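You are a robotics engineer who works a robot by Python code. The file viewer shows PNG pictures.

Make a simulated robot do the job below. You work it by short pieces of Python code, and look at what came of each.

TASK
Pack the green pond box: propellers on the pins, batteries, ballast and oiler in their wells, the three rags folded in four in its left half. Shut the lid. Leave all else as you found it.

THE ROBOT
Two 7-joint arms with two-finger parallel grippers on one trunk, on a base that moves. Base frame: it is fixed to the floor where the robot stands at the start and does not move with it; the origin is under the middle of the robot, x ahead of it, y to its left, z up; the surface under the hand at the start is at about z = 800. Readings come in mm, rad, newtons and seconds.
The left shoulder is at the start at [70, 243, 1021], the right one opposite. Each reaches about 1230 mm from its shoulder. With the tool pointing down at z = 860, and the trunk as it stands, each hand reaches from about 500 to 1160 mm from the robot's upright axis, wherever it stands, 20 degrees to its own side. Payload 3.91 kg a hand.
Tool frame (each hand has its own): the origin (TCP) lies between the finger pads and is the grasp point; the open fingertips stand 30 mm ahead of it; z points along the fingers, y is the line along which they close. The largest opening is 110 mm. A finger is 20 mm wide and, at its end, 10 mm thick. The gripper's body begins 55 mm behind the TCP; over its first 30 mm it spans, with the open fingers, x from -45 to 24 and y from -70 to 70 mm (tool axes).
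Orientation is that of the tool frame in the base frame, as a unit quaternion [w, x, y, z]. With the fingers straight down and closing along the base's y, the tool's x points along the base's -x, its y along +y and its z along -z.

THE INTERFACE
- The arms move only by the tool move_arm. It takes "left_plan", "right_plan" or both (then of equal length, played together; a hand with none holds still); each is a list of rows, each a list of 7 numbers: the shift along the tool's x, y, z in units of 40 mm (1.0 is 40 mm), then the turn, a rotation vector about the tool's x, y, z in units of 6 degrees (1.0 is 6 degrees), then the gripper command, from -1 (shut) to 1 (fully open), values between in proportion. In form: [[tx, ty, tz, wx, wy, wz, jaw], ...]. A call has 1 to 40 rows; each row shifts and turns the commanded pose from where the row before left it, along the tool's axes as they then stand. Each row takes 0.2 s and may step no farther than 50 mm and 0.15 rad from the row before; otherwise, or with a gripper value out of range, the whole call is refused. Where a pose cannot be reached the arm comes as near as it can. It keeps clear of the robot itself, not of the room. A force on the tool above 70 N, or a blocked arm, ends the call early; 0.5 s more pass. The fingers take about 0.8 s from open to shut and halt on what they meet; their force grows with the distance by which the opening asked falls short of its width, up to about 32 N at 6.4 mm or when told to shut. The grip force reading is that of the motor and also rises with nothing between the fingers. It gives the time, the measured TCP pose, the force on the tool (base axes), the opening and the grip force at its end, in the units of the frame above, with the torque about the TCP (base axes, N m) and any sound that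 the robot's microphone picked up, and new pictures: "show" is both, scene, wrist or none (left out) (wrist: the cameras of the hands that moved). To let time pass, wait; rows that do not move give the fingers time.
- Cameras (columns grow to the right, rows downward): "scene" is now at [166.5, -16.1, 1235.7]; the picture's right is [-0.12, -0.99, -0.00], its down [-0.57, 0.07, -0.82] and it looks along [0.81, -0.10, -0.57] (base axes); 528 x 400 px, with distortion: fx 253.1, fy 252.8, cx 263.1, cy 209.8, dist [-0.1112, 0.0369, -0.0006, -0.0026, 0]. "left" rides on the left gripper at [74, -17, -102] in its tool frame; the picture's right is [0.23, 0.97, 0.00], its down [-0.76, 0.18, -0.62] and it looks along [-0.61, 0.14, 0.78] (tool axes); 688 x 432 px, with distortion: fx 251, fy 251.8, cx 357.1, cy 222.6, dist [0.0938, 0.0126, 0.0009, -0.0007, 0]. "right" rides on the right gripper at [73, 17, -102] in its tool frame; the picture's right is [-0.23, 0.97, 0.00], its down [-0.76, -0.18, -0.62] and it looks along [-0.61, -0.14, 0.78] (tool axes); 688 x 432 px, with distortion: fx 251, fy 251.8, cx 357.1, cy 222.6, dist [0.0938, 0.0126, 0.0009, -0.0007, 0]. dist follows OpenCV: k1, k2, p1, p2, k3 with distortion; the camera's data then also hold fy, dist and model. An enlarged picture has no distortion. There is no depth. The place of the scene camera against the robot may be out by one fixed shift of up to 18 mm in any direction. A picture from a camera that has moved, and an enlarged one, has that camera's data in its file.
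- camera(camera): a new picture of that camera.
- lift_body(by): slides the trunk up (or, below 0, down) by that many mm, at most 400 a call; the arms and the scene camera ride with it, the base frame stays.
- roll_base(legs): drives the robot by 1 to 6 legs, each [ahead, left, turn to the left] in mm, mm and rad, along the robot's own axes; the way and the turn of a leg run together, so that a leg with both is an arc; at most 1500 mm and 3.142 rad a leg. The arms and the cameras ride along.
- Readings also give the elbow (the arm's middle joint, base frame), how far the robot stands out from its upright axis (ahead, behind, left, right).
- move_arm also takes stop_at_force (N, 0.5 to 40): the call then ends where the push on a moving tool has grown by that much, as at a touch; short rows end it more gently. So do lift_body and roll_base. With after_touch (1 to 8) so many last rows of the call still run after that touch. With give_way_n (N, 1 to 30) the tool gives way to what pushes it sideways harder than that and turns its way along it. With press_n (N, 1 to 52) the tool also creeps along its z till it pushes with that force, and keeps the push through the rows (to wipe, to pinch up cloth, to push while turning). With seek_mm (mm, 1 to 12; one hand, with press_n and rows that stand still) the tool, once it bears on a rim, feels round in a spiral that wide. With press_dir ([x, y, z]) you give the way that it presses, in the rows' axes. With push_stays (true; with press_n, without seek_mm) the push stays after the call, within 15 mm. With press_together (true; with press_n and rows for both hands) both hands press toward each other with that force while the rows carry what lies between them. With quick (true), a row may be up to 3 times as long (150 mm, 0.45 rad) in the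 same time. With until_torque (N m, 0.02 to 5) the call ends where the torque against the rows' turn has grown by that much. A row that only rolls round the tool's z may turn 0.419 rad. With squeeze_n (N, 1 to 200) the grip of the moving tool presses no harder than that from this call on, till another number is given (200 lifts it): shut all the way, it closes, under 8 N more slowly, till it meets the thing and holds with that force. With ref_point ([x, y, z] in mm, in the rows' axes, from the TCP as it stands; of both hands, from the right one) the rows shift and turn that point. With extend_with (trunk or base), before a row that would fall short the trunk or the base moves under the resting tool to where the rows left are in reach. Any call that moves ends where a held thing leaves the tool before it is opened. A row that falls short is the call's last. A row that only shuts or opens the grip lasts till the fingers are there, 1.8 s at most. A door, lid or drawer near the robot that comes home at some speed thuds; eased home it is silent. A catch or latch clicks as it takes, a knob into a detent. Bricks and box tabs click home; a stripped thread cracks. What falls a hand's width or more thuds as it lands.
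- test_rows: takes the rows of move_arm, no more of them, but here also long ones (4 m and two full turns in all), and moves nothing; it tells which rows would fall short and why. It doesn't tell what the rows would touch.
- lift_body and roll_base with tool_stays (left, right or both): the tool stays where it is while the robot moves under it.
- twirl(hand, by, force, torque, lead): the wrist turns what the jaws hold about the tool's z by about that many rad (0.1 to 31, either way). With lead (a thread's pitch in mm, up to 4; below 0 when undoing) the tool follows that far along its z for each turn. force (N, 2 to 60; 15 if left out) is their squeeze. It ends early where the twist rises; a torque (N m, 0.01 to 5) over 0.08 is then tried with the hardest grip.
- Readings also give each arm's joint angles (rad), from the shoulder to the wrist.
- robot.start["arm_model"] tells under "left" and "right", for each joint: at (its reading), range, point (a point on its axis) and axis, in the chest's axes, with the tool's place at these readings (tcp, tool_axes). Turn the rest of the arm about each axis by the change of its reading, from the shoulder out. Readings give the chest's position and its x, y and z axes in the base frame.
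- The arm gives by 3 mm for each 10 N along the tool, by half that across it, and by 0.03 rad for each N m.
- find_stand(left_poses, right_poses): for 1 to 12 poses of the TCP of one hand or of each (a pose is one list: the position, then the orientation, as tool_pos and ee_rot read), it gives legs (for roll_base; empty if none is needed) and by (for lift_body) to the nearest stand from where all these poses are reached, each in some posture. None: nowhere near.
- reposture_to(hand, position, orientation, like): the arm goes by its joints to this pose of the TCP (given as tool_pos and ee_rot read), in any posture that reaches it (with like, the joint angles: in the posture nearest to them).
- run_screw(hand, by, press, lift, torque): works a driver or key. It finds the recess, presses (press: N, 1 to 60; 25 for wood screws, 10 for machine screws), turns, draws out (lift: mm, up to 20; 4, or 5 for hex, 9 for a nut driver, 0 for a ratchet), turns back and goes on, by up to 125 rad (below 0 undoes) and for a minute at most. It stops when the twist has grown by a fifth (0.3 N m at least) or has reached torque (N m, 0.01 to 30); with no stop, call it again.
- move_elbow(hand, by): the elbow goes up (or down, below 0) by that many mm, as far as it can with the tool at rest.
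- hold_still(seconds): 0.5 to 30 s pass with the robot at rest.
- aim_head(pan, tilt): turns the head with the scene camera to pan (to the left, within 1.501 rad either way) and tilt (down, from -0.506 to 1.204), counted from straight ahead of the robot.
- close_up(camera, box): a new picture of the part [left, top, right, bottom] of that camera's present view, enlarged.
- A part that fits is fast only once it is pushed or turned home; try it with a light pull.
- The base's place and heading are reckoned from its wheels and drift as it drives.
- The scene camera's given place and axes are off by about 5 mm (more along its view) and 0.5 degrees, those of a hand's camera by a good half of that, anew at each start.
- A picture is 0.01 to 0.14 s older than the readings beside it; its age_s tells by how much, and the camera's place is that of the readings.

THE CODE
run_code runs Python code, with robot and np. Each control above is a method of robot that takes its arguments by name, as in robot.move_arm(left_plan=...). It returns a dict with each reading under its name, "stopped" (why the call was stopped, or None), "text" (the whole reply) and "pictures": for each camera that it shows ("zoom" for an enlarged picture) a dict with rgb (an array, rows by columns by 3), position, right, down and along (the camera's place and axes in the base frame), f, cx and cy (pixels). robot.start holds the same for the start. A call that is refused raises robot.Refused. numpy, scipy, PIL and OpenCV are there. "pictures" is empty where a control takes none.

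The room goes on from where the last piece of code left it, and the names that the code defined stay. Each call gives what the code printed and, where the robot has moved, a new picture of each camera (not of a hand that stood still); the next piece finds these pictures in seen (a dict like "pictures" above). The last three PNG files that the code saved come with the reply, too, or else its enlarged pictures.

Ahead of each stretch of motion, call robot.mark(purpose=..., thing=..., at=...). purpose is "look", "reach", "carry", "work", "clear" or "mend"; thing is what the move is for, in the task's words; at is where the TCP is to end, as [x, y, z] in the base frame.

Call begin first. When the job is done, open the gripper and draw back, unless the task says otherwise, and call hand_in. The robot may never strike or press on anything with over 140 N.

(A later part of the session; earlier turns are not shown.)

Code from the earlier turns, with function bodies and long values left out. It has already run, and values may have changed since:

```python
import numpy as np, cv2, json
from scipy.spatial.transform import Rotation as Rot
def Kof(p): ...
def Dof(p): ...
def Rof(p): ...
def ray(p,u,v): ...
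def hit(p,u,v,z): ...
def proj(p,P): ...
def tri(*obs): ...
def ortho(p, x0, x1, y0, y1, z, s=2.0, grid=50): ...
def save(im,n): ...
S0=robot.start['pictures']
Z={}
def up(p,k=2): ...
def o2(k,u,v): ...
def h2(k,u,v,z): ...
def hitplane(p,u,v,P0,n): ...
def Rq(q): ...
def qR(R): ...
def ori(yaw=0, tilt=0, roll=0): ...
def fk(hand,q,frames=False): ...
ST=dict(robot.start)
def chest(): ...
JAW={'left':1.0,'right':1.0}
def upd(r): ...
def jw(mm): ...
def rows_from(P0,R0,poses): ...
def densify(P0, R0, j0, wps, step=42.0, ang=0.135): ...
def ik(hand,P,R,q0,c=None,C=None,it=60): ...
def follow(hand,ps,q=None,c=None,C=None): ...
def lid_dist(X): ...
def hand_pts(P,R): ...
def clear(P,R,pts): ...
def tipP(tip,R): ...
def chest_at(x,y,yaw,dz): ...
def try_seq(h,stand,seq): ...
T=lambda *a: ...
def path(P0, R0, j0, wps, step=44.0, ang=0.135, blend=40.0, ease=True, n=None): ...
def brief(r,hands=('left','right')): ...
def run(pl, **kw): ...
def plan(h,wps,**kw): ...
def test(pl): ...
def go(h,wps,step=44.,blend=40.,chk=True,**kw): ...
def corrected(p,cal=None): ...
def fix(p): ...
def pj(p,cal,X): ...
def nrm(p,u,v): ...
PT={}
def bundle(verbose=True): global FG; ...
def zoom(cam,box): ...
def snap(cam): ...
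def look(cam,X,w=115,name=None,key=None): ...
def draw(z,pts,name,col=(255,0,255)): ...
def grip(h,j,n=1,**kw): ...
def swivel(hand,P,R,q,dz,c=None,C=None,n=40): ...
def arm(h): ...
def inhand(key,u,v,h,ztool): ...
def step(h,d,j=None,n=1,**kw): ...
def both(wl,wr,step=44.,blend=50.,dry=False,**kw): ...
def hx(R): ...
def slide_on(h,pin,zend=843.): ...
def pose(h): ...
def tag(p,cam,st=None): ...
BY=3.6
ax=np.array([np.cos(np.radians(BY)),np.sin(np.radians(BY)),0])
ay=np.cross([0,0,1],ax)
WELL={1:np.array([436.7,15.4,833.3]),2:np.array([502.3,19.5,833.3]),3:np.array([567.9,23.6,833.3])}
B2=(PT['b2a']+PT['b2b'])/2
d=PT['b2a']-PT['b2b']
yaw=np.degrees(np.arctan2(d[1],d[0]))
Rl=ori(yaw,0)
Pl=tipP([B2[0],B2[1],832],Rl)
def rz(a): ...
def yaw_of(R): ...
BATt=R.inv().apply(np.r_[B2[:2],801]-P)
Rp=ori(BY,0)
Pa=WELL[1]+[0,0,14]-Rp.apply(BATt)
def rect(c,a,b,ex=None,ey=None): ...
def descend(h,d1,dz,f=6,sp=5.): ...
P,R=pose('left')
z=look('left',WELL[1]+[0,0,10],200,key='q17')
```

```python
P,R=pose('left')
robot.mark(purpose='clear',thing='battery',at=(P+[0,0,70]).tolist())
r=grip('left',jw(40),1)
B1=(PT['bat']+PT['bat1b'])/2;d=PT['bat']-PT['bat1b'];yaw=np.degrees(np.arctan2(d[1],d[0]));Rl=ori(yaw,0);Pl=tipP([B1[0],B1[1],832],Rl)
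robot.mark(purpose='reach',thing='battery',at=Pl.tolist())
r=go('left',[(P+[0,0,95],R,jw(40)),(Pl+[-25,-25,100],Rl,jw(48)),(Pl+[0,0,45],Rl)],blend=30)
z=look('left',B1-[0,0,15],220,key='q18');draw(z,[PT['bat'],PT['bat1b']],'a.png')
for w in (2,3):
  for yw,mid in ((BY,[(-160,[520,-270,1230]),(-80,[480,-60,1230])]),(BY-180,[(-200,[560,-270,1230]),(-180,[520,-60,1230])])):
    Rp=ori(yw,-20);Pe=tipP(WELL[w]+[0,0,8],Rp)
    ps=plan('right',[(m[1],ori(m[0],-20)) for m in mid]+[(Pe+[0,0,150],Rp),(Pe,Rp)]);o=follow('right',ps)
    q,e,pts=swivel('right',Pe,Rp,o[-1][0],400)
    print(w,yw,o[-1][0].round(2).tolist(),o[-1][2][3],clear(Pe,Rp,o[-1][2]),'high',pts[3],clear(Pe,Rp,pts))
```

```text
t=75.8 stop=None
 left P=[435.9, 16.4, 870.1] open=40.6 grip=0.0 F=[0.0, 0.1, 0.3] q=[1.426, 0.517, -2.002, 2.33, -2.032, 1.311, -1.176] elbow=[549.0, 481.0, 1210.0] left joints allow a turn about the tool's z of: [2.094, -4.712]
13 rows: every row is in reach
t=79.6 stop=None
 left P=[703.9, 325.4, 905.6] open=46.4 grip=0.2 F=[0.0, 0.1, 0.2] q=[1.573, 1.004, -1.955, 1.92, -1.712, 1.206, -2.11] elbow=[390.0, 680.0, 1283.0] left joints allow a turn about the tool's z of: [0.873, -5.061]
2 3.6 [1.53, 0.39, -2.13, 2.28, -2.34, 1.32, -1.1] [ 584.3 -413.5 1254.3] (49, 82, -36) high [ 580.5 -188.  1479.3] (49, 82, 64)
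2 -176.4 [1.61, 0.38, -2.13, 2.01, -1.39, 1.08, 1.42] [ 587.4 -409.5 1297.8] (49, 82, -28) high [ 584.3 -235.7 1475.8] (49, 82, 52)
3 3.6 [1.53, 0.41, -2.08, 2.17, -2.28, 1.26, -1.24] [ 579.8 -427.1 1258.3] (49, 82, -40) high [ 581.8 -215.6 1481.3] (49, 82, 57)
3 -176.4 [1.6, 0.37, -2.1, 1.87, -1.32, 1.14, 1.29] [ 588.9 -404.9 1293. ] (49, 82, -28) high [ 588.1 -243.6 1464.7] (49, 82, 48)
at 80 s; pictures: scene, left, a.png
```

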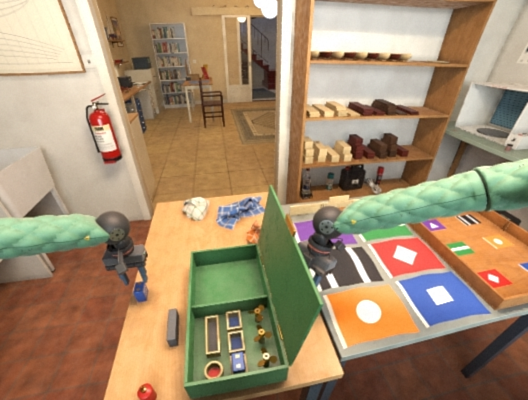

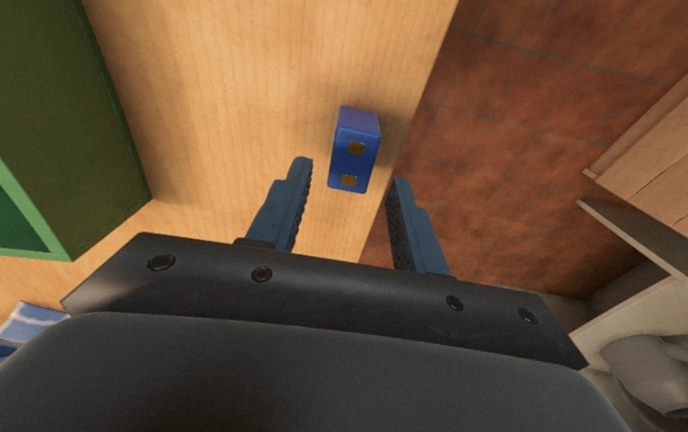

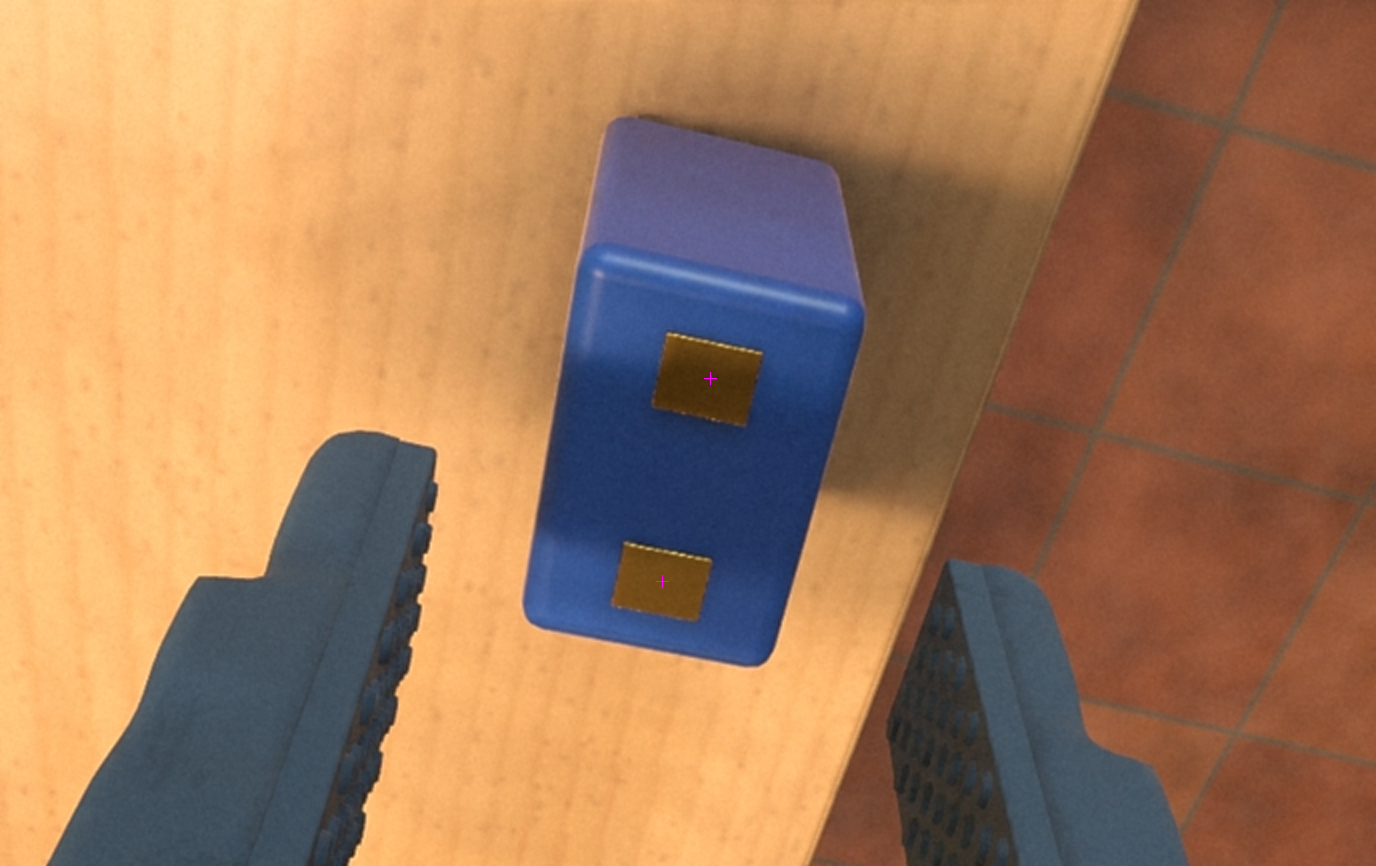

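```python
r=go('left',[(Pl,Rl)],step=22)
r=grip('left',-1,2,squeeze_n=30)
P,R=pose('left');BATt=R.inv().apply(np.r_[B1[:2],801]-P);BATt[1]=0;print(BATt)
assert 23<ST['left_opening']<31
Rp=ori(BY,0);Pa=WELL[2]+[-.4,-.4,14]-Rp.apply(BATt)
robot.mark(purpose='carry',thing='battery',at=(Pa-[0,0,38]).tolist())
r=go('left',[(P+[0,0,120],R),(np.r_[Pa[:2],990],Rp),(Pa,Rp)],blend=40)
P,R=pose('left');z=look('left',WELL[2]+[0,0,15],220,key='q19')
draw(z,rect(WELL[2],46.3,32)+[P+R.apply(BATt+[s*12,0,-51.5]) for s in(-1,1)],'a.png');print(P+R.apply(BATt),yaw_of(R))
```

```text
3 rows: every row is in reach
t=80.6 stop=None
 left P=[702.9, 326.3, 861.6] open=46.4 grip=0.2 F=[0.0, 0.1, 0.4] q=[1.534, 0.979, -1.991, 1.885, -1.747, 1.145, -2.105] elbow=[399.0, 673.0, 1268.0] left joints allow a turn about the tool's z of: [0.873, -5.061]
t=81.6 stop=None
 left P=[703.7, 325.6, 862.1] open=29.2 grip=31.8 F=[0.0, -0.7, 2.0] q=[1.534, 0.977, -1.99, 1.883, -1.742, 1.147, -2.108] elbow=[400.0, 672.0, 1268.0] left joints allow a turn about the tool's z of: [0.873, -5.061]
[-0.1  0.  61.1]
14 rows: every row is in reach
t=85.5 stop=None
 left P=[501.5, 21.2, 906.3] open=29.2 grip=32.3 F=[-0.2, 0.2, -1.5] q=[1.515, 0.546, -1.96, 2.257, -1.89, 1.292, -1.311] elbow=[548.0, 494.0, 1254.0] left joints allow a turn about the tool's z of: [1.745, -4.712]
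[501.2  20.3 845.2] 3.554810429535536
at 86 s; pictures: scene, left, a.png
```

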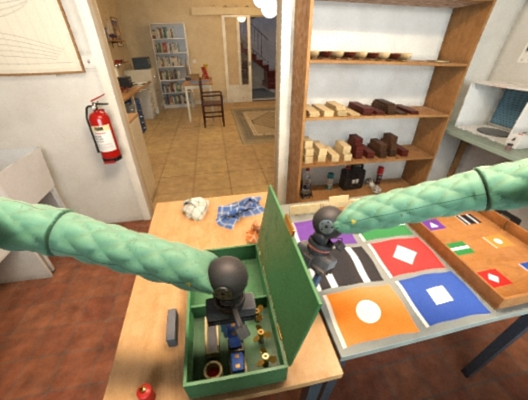

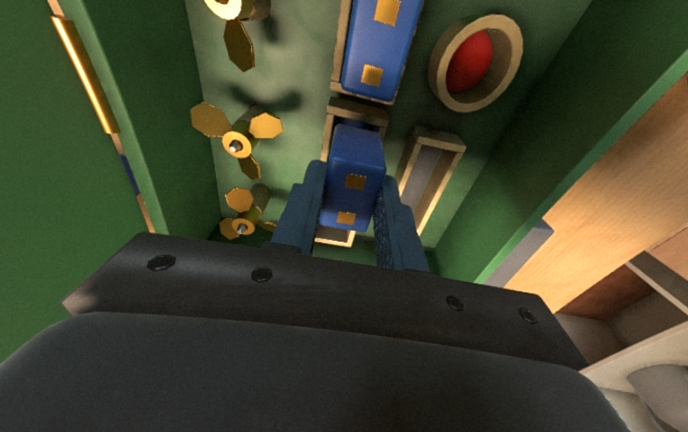

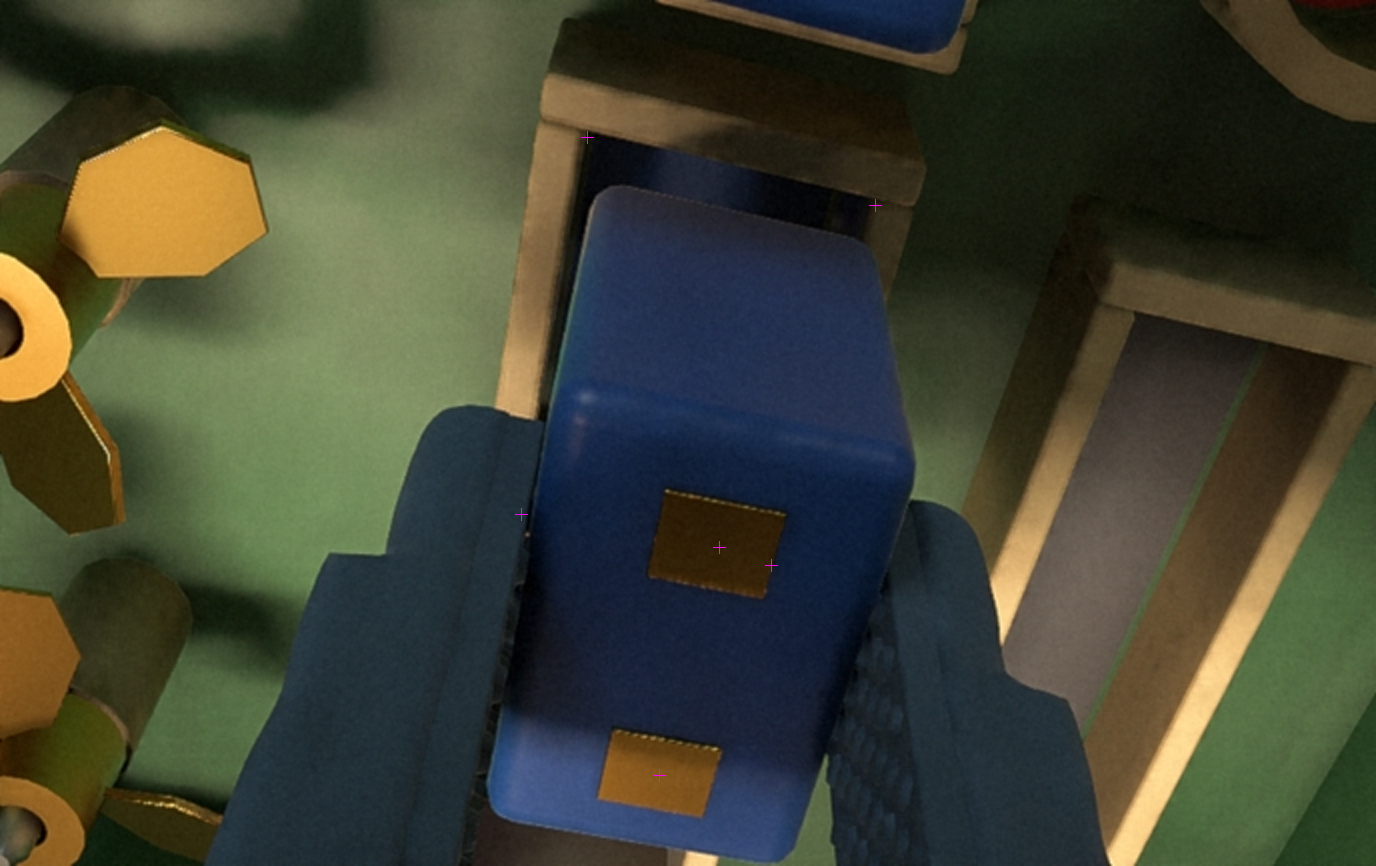

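```python
z=look('left',[480,78,833],260,key='q20');save(up(z),'b.png')
r=descend('left',[0.1,-1.3,-6],32)
P,R=pose('left');print(P+R.apply(BATt))
z=look('left',WELL[2]+[0,0,10],260,key='q21');draw(z,rect(WELL[2],46.3,32),'a.png')
```

```text
t=88.0 stop=stopped in row 8 (left hand): the force on the tool changed by as much as was asked; the commanded pose now lies on the row's line, as far along as the tool got
 left P=[502.3, 20.5, 870.5] open=29.2 grip=32.1 F=[0.1, 0.0, -1.3] q=[1.468, 0.538, -1.986, 2.222, -1.948, 1.271, -1.314] elbow=[548.0, 490.0, 1230.0] left joints allow a turn about the tool's z of: [1.745, -4.712] stopped in row 8 (left hand): the force on the tool changed by as much as was asked; the commanded pose now lies on the row's line, as far along as the tool got
[502.   19.6 809.4]
at 88 s; pictures: scene, left, b.png, a.png
```

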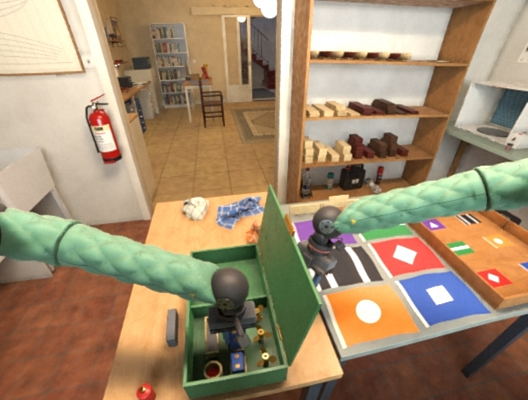

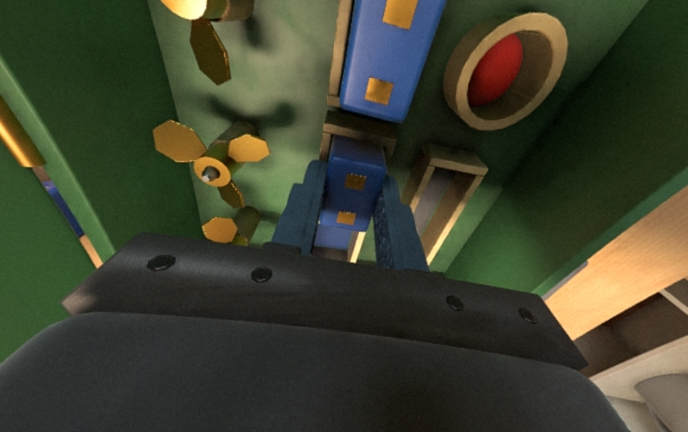

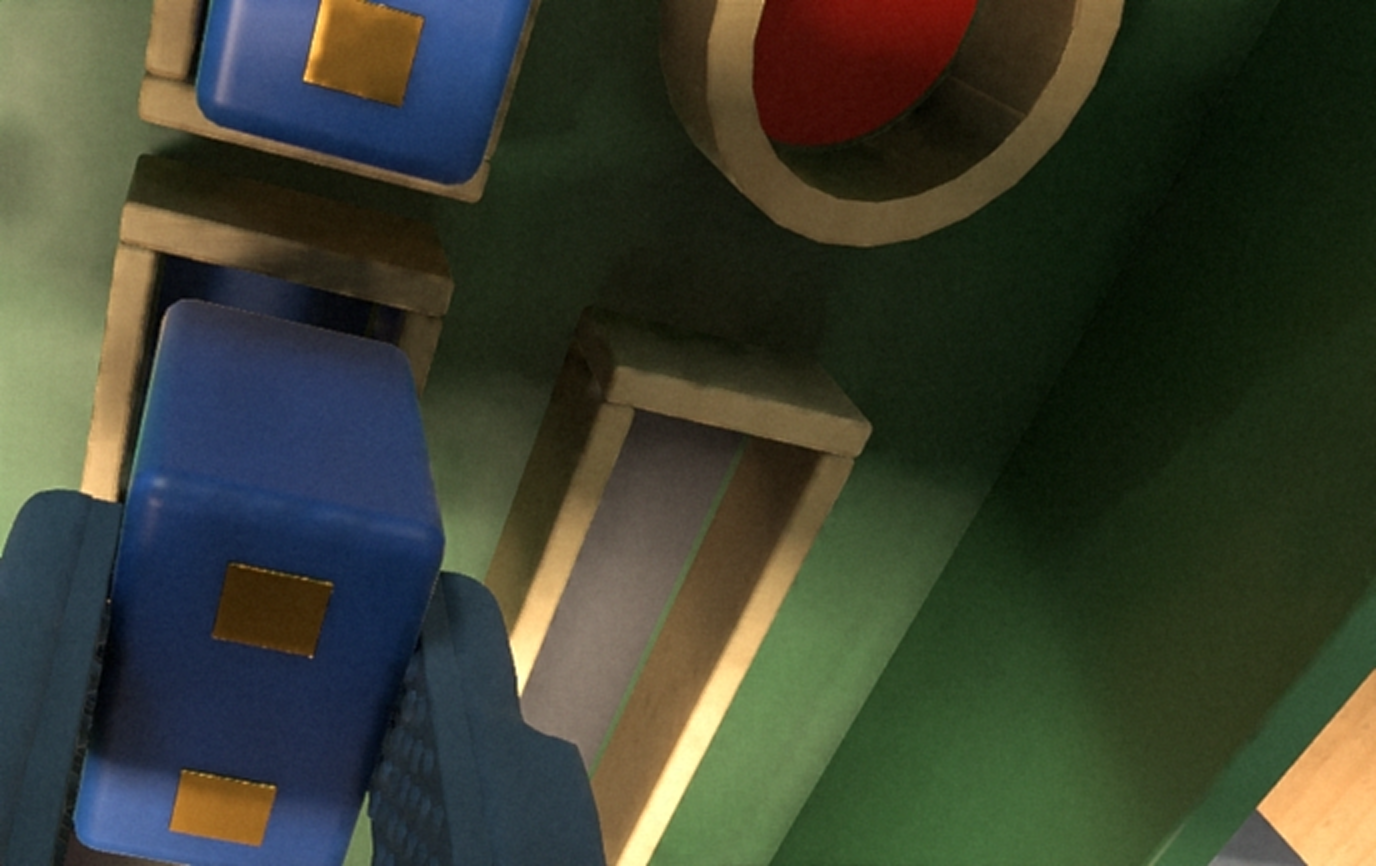

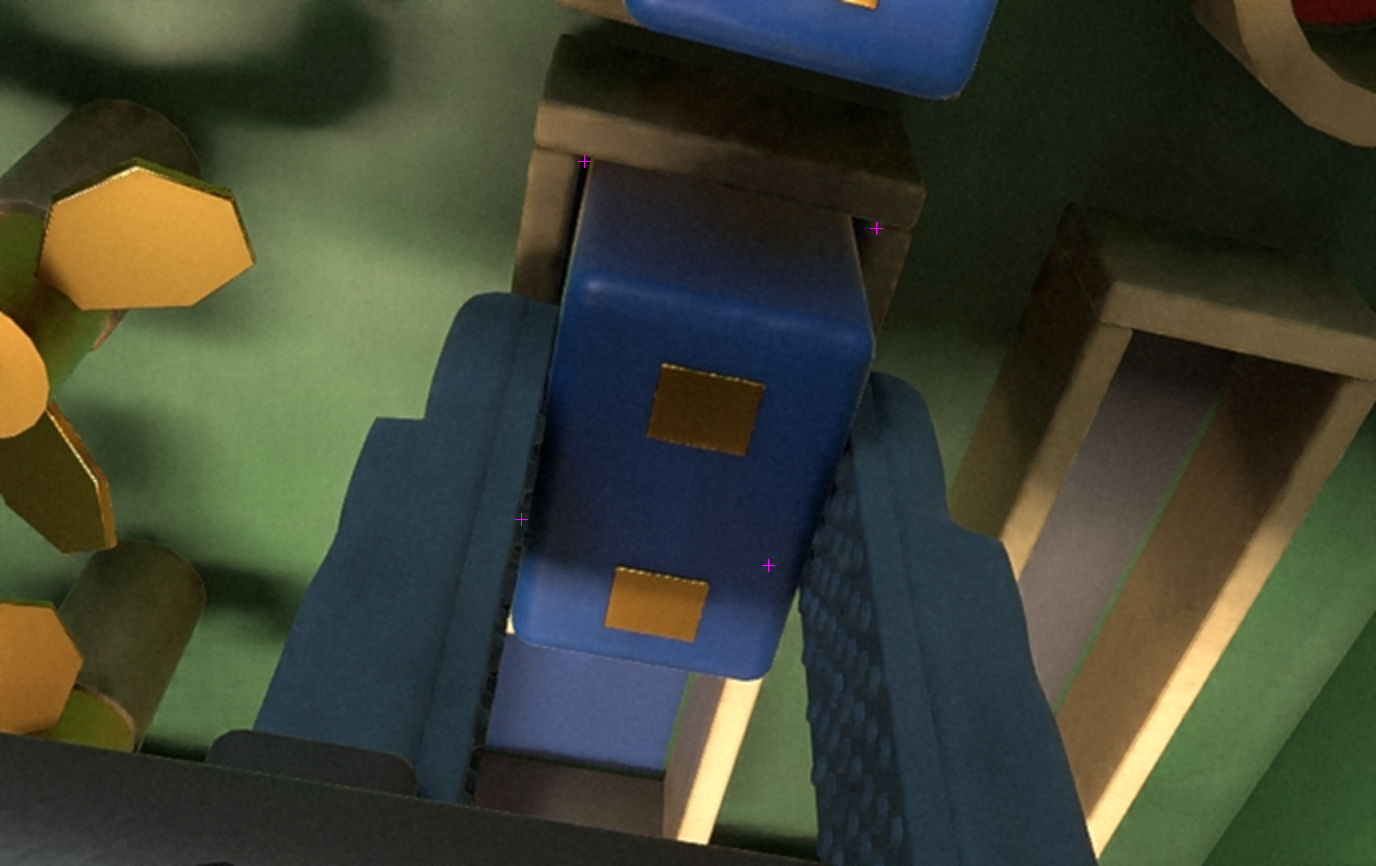

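```python
P,R=pose('left')
robot.mark(purpose='clear',thing='battery',at=[600,230,1100])
r=grip('left',jw(40),1)
r=go('left',[(P+[0,0,130],R,jw(40)),([600,230,1100],ori(0,0),jw(40))],blend=60)
B3=(PT['b3a']+PT['b3b'])/2;d=PT['b3b']-PT['b3a'];yaw3=np.degrees(np.arctan2(d[1],d[0]));print(B3,yaw3)
Rb=ori(yaw3,-20);Pb=tipP(np.r_[B3[:2],834]+2*hx(Rb),Rb)
robot.mark(purpose='reach',thing='battery',at=Pb.tolist())
r=go('right',[(Pb,Rb,jw(47))],step=22,)
print(clear(*pose('right'),arm('right')))
z=look('right',B3-[0,0,15],240,key='b3');draw(z,[PT['b3a'],PT['b3b']],'a.png')
```

```text
t=88.5 stop=None
 left P=[502.3, 19.7, 870.5] open=40.6 grip=0.1 F=[0.0, 0.2, 0.1] q=[1.466, 0.536, -1.986, 2.22, -1.946, 1.271, -1.314] elbow=[548.0, 489.0, 1230.0] left joints allow a turn about the tool's z of: [1.745, -4.712]
10 rows: every row is in reach
t=91.6 stop=None
 left P=[598.7, 231.9, 1100.0] open=40.6 grip=0.0 F=[-0.2, -0.1, 0.0] q=[1.784, 1.018, -1.815, 2.246, -1.527, 1.447, -1.925] elbow=[379.0, 684.0, 1353.0] left joints allow a turn about the tool's z of: [1.047, -4.887]
[ 596.2 -162.3  853.3] 122.48067814611906
4 rows: every row is in reach
t=92.9 stop=None
 right P=[602.2, -173.2, 862.2] open=47.2 grip=0.1 F=[-0.1, 0.1, 0.6] q=[1.641, 0.838, -2.182, 2.033, -1.442, 0.853, 2.035] elbow=[455.0, -624.0, 1301.0] right joints allow a turn about the tool's z of: [1.047, -4.887]
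(16, 50, 62)
at 93 s; pictures: scene, right, left, a.png
```

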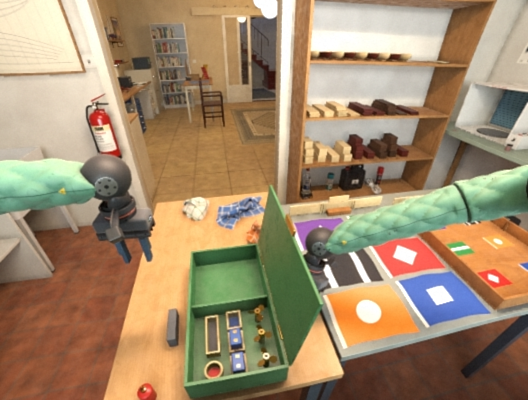

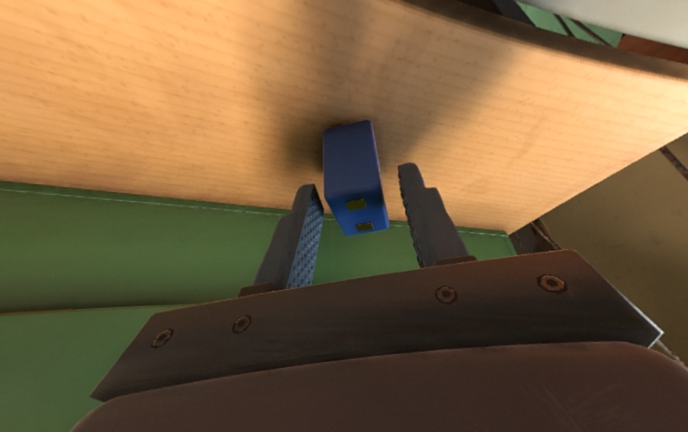

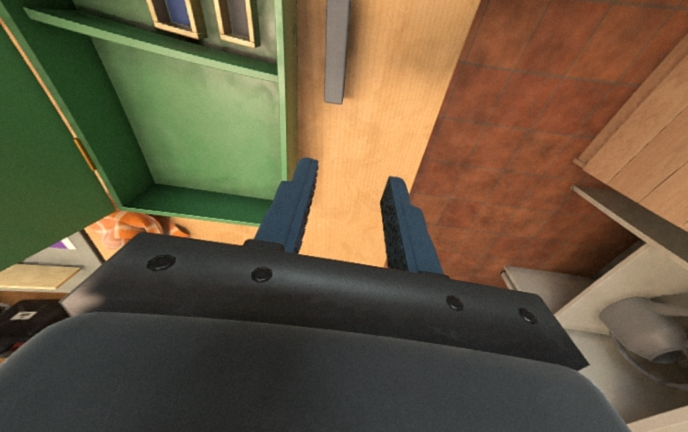

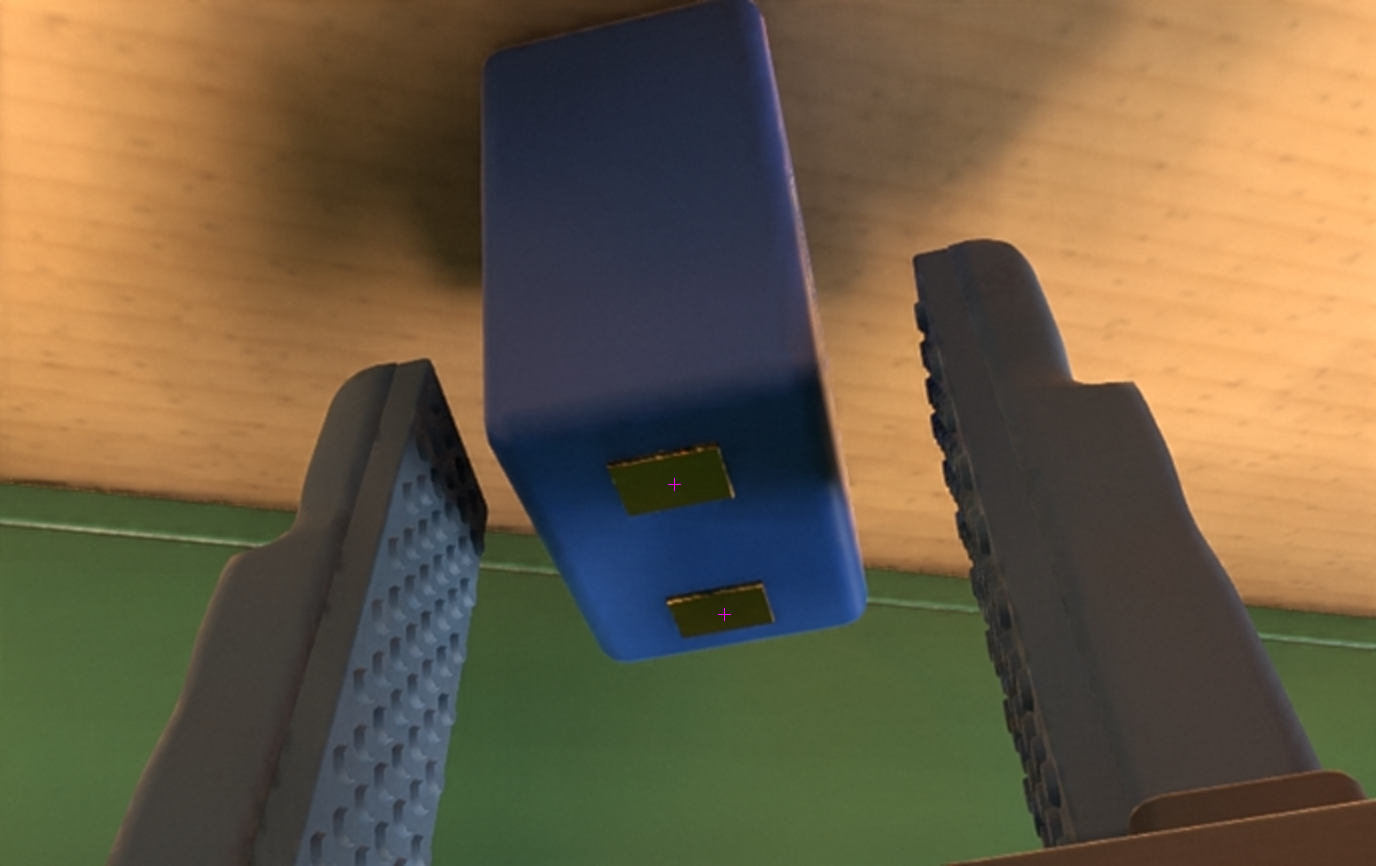

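```python
r=grip('right',-1,2,squeeze_n=30)
P,R=pose('right');BATt=R.inv().apply(np.r_[B3[:2],801.5]-P);BATup=R.inv().apply([0,0,1]);print(BATt)
z=look('right',B3-[0,0,15],240,key='b4');draw(z,[PT['b3a'],PT['b3b']],'a.png')
assert 23<ST['right_opening']<31
robot.mark(purpose='carry',thing='battery',at=[600,-250,1240])
r=go('right',[(P+[3,-12,45],R),([610,-270,1060],ori(110,-20)),([600,-250,1240],ori(95,-20))],blend=60)
robot.mark(purpose='look',thing='floor beside the table')
r=upd(robot.aim_head(pan=1.15,tilt=1.0));p=fix(tag(r['pictures']['scene'],'scene'));Z['floor']=p
save(ortho(p,-900,1500,-200,2000,0,0.4,200),'b.png');print(r['text'])
```

```text
t=93.9 stop=None
 right P=[602.0, -172.6, 862.9] open=29.2 grip=31.7 F=[-0.1, -0.5, 2.1] q=[1.644, 0.834, -2.183, 2.035, -1.447, 0.86, 2.046] elbow=[456.0, -623.0, 1302.0] right joints allow a turn about the tool's z of: [1.047, -4.887]
[ 9.9 -0.7 61.7]
11 rows: every row is in reach
t=97.2 stop=None
 right P=[599.2, -252.7, 1238.9] open=29.2 grip=31.9 F=[0.2, -0.1, -0.9] q=[2.164, 1.134, -1.984, 2.189, -1.082, 1.26, 2.44] elbow=[294.0, -718.0, 1428.0] right joints allow a turn about the tool's z of: [0.524, -5.411]
clock: 99.1
left_tool_pos: [598.2, 230.7, 1099.9]
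left_ee_rot: [0.003, -0.002, 1.0, 0.0]
left_ft_force: [-0.4, -0.1, 0.0]
left_torque: [0.01, -0.06, 0.01]
left_opening: 40.6
left_grasp_force: 0.0
left_joint angles: [1.796, 1.014, -1.831, 2.25, -1.532, 1.44, -1.92]
left_elbow: [380.0, 683.0, 1356.0]
right_tool_pos: [599.5, -252.5, 1238.8]
right_ee_rot: [-0.119, 0.727, -0.663, -0.128]
right_ft_force: [0.1, -0.1, -0.9]
right_torque: [-0.05, 0.0, 0.0]
right_opening: 29.2
right_grasp_force: 31.4
right_joint angles: [2.164, 1.133, -1.984, 2.189, -1.082, 1.26, 2.44]
right_elbow: [294.0, -718.0, 1428.0]
trunk travel left (down, up): [-740.0, 200.0]
robot x, y, heading: [0.4, -0.3, -0.001]
stands out: [670.0, 270.0, 770.0, 810.0]
chest position: [10.3, -0.6, 1294.3]
chest axes: [[1.0, 0.0, -0.008], [0.0, 1.0, 0.0004], [0.008, -0.0004, 1.0]]
head pan, tilt: [1.152, 0.998]
at 99 s; pictures: scene, right, a.png, b.png
```

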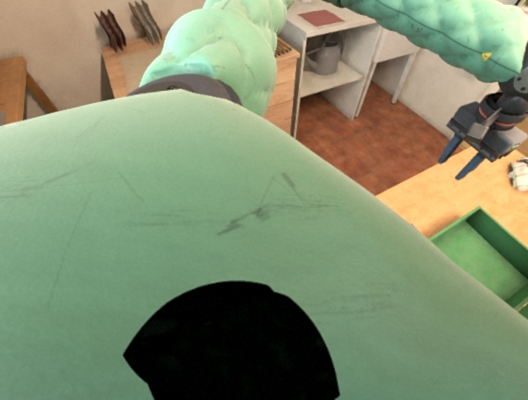

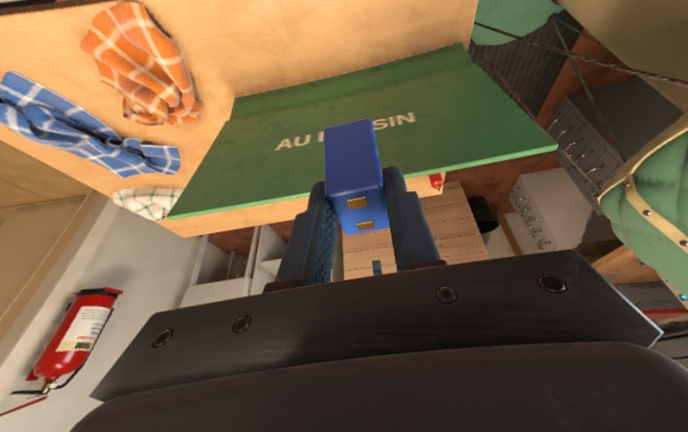

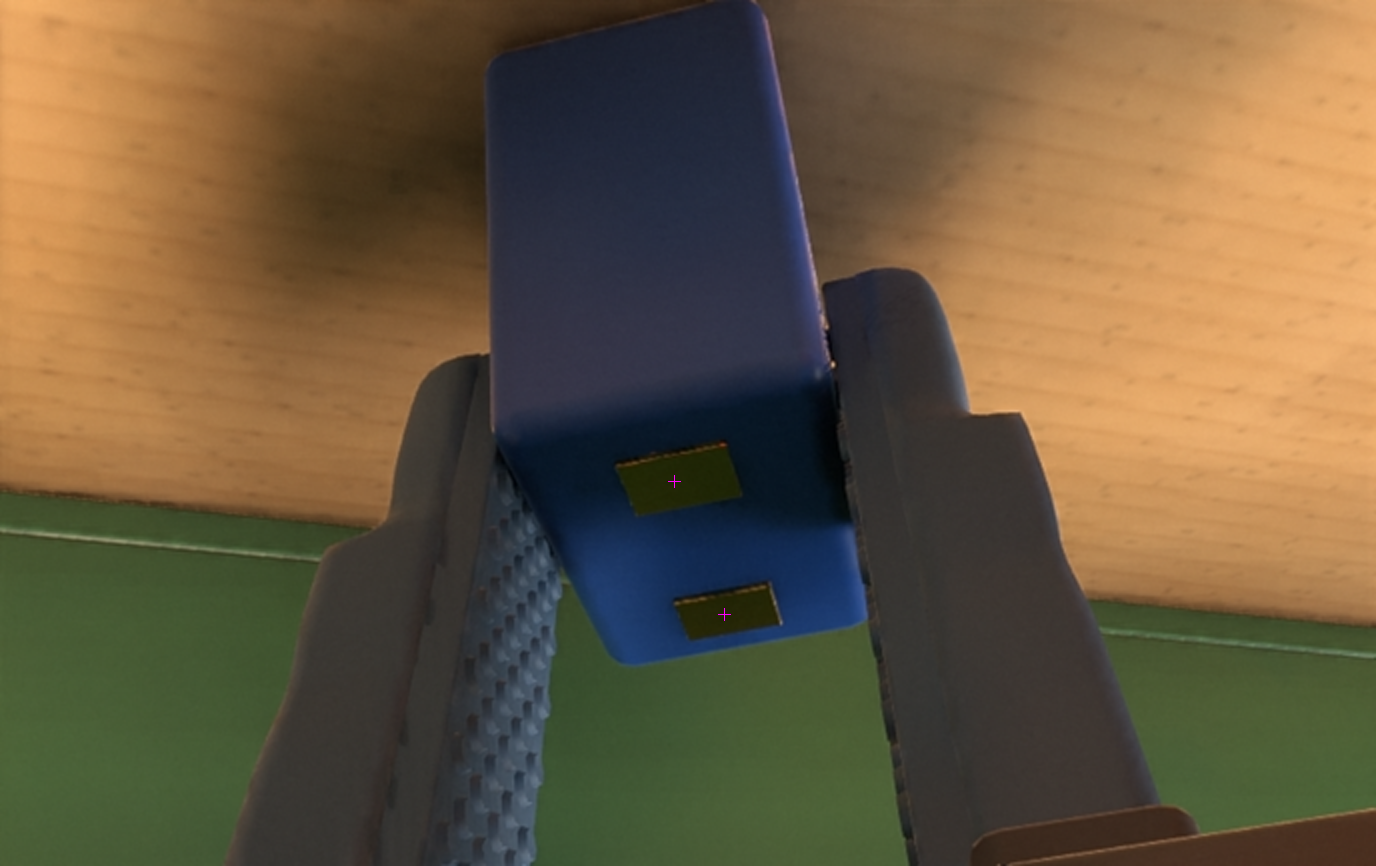

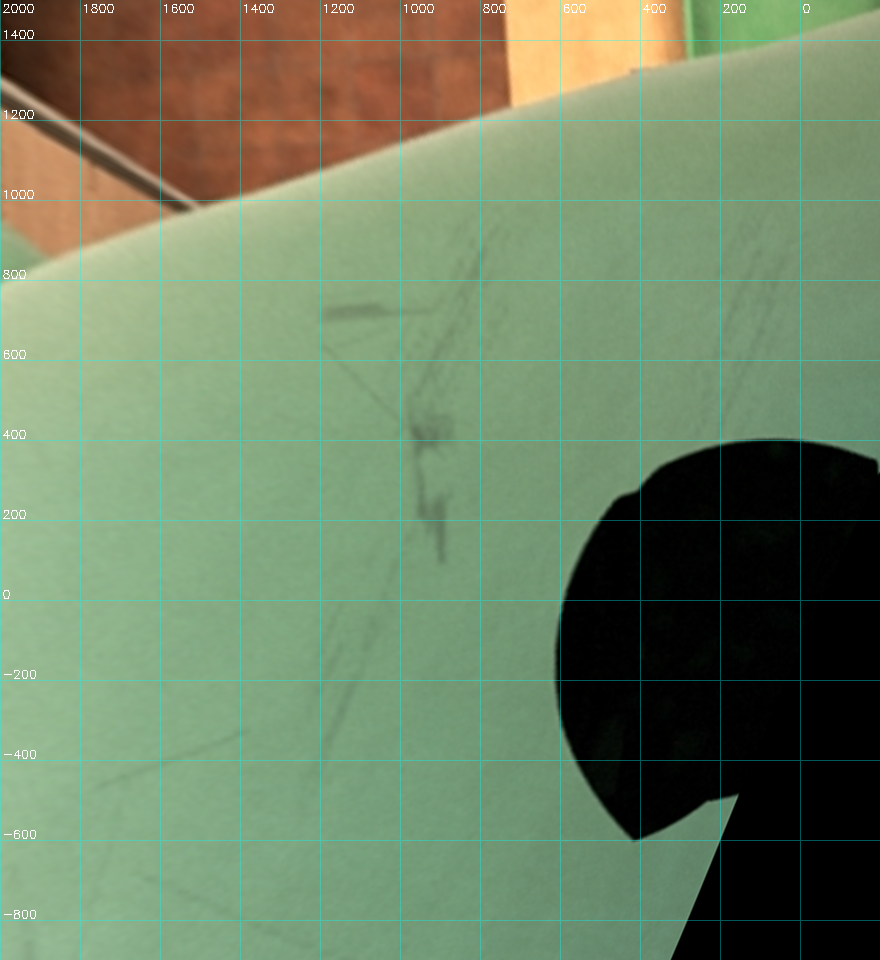

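```python
p=snap('right');save(ortho(p,-1200,1300,-400,2200,0,0.36,200),'a.png')
Z['r5']=zoom('right',[400,0,688,290]);save(up(Z['r5']),'b.png')
Z['r6']=zoom('right',[60,0,260,135]);save(up(Z['r6']),'c.png')
```

```text
at 99 s; pictures: a.png, b.png, c.png
```

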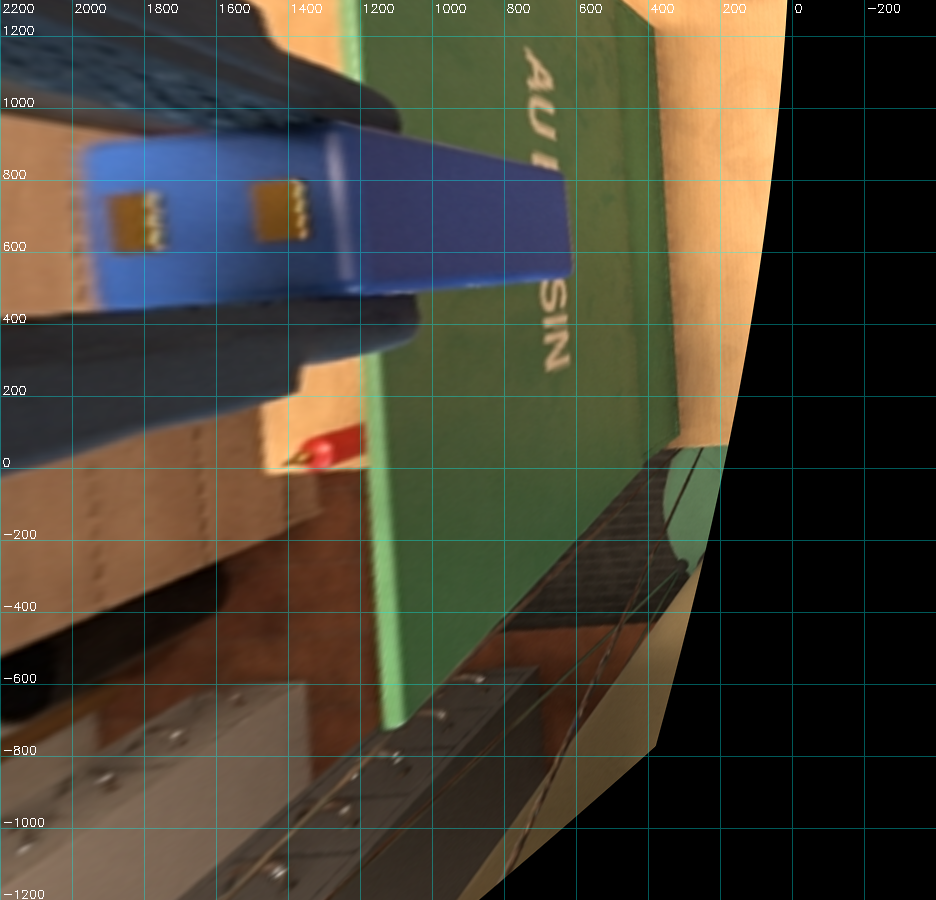

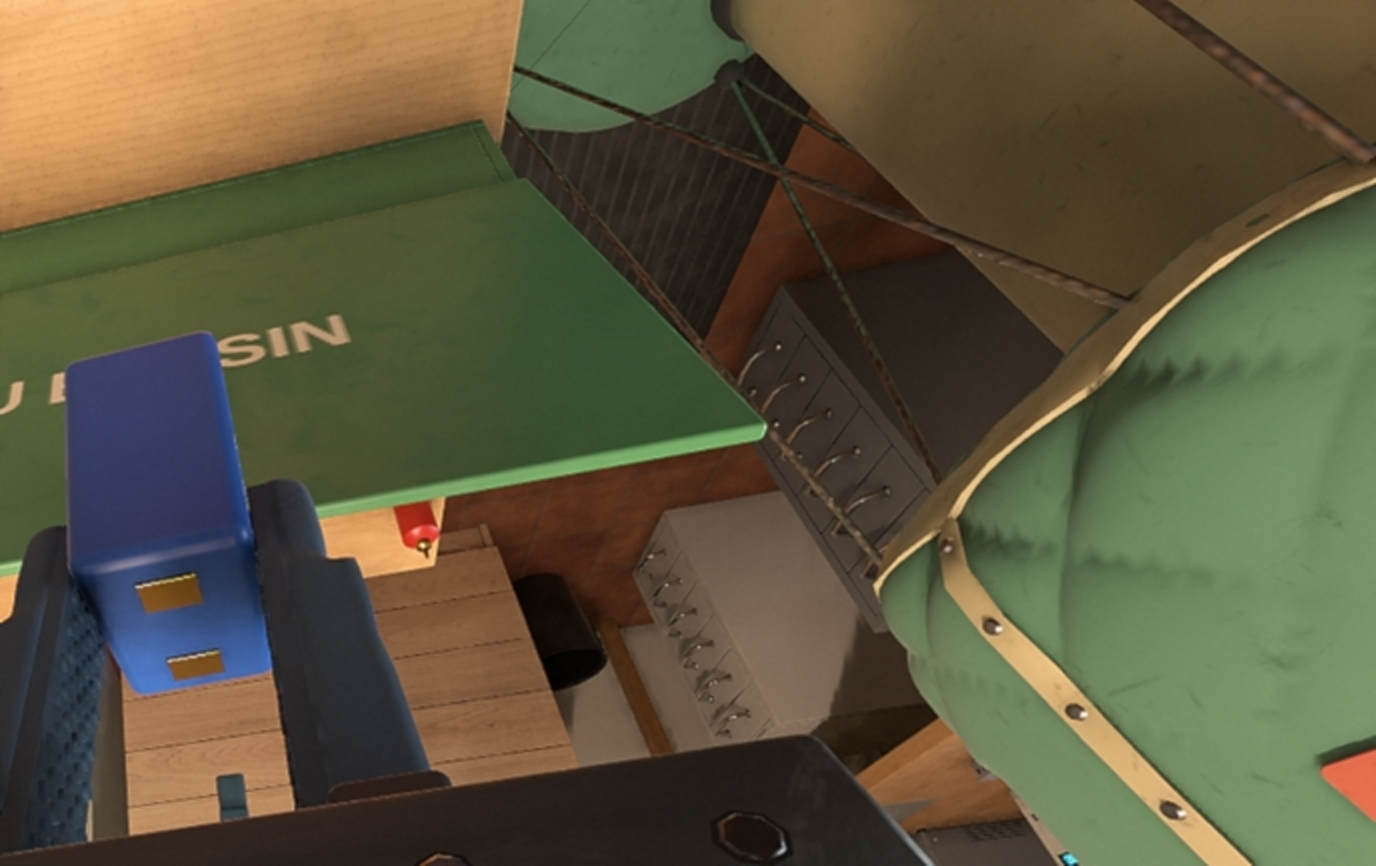

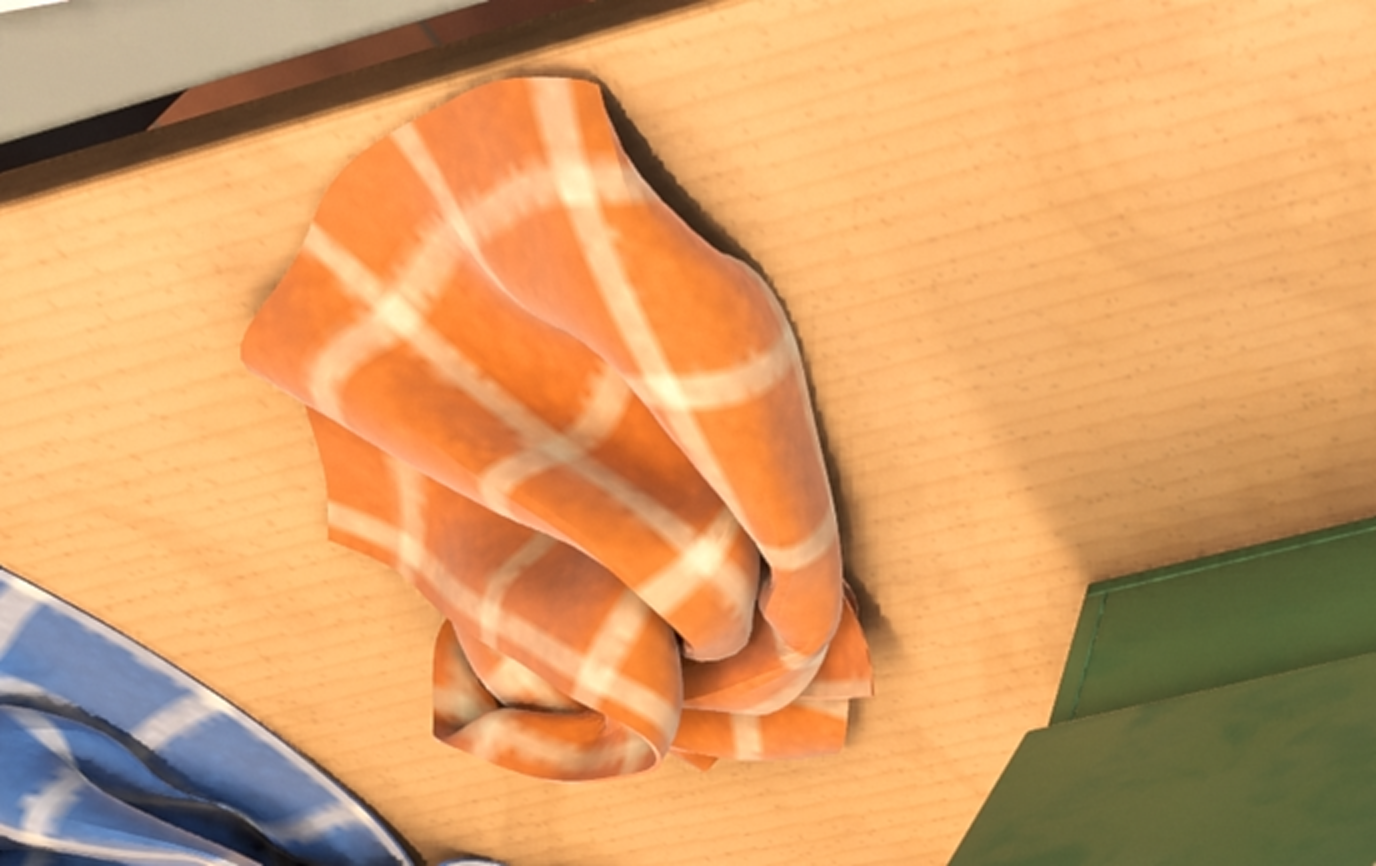

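```python
print('table corners',hit(fix(S0['scene']),28,369,801),hit(S0['scene'],370,313,801),h2('l3',1360,777,801))
def leg(a,b):
    th=np.radians(b[2]-a[2]);c,s=np.cos(np.radians(a[2])),np.sin(np.radians(a[2]));d=np.array([[c,s],[-s,c]])@(np.array(b[:2])-a[:2])
    V=np.eye(2) if abs(th)<1e-6 else np.array([[np.sin(th),-(1-np.cos(th))],[1-np.cos(th),np.sin(th)]])/th
    v=np.linalg.solve(V,d);return [float(v[0]),float(v[1]),float(th)]
def simlegs(a,legs):
    x=np.array([a[0],a[1],np.radians(a[2])],float);out=[]
    for l in legs:
        for i in range(50):
            c,s=np.cos(x[2]+l[2]/100),np.sin(x[2]+l[2]/100);x=x+np.array([c*l[0]-s*l[1],s*l[0]+c*l[1],l[2]])/50;out.append(x.copy())
    return np.array(out)
W=[(0,0,0),(-10,540,-22),(420,840,-75),(1030,820,-87)]
legs=[leg(W[i],W[i+1]) for i in range(3)];print(legs);tr=simlegs(W[0],legs)
print('corner dist',np.linalg.norm(tr[:,:2]-[360,345],axis=1).min(),'max y',tr[:,1].max(),'min x',tr[:,0].min())
for nm,rel in (('relb',(294,-810)),('lelb',(380,770)),('lhand',(600,230)),('rhand',(600,-250))):
    w=np.c_[tr[:,0]+np.cos(tr[:,2])*rel[0]-np.sin(tr[:,2])*rel[1],tr[:,1]+np.sin(tr[:,2])*rel[0]+np.cos(tr[:,2])*rel[1]];print(nm,w.min(0),w.max(0),w[-1])
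```

```text
table corners [357.9 343.8 801. ] [ 392.6 -249.3  801. ] [1286.9  404.2  801. ]
[[-113.54939224225484, 531.4292102075567, -0.3839724354387525], [62.442470708704775, 539.8804627978003, -0.9250245035569946], [115.3895729226839, 600.4580567732618, -0.20943951023931956]]
corner dist 390.06759344288366 max y 847.5570966208073 min x -31.233675587343463
relb [-291.1 -801.6] [285.5 484. ] [236.5 484. ]
lelb [383.7 480.8] [1818.8 1111.6] [1818.8  480.8]
lhand [597.3 232.9] [1291.1  528.5] [1291.1  232.9]
rhand [ 333.8 -244. ] [811.8 215. ] [811.8 207.7]
at 99 s; pictures: none, as the robot has not moved
```

```python
W=[(0,0,0),(-30,545,-22),(405,865,-75),(1030,820,-87)]
legs=[leg(W[i],W[i+1]) for i in range(3)]
robot.mark(purpose='carry',thing='battery',at=[810,208,1239])
r=upd(robot.aim_head(pan=-0.2,tilt=0.85))
r=upd(robot.roll_base(legs=legs));print(r['text'])
```

```text
clock: 110.9
left_tool_pos: [1317.0, 292.3, 1099.6]
left_ee_rot: [0.001, 0.676, 0.737, -0.002]
left_ft_force: [0.5, 0.2, -0.1]
left_torque: [-0.03, 0.05, 0.0]
left_opening: 40.6
left_grasp_force: 0.1
left_joint angles: [1.796, 1.014, -1.829, 2.251, -1.532, 1.44, -1.918]
left_elbow: [1748.0, 546.0, 1356.0]
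right_tool_pos: [835.9, 251.5, 1239.5]
right_ee_rot: [0.174, -0.081, 0.981, 0.014]
right_ft_force: [0.4, -0.1, -1.0]
right_torque: [0.02, 0.09, 0.0]
right_opening: 29.2
right_grasp_force: 32.4
right_joint angles: [2.166, 1.134, -1.984, 2.19, -1.084, 1.258, 2.449]
right_elbow: [344.0, 519.0, 1428.0]
trunk travel left (down, up): [-740.0, 200.0]
robot x, y, heading: [1040.8, 867.7, -1.49]
stands out: [670.0, 270.0, 770.0, 810.0]
chest position: [1039.1, 858.7, 1294.3]
chest axes: [[0.0817, -0.9966, -0.0082], [0.9967, 0.0818, -0.0013], [0.002, -0.0081, 1.0]]
head pan, tilt: [-0.201, 0.85]
at 111 s; pictures: scene, right, left
```

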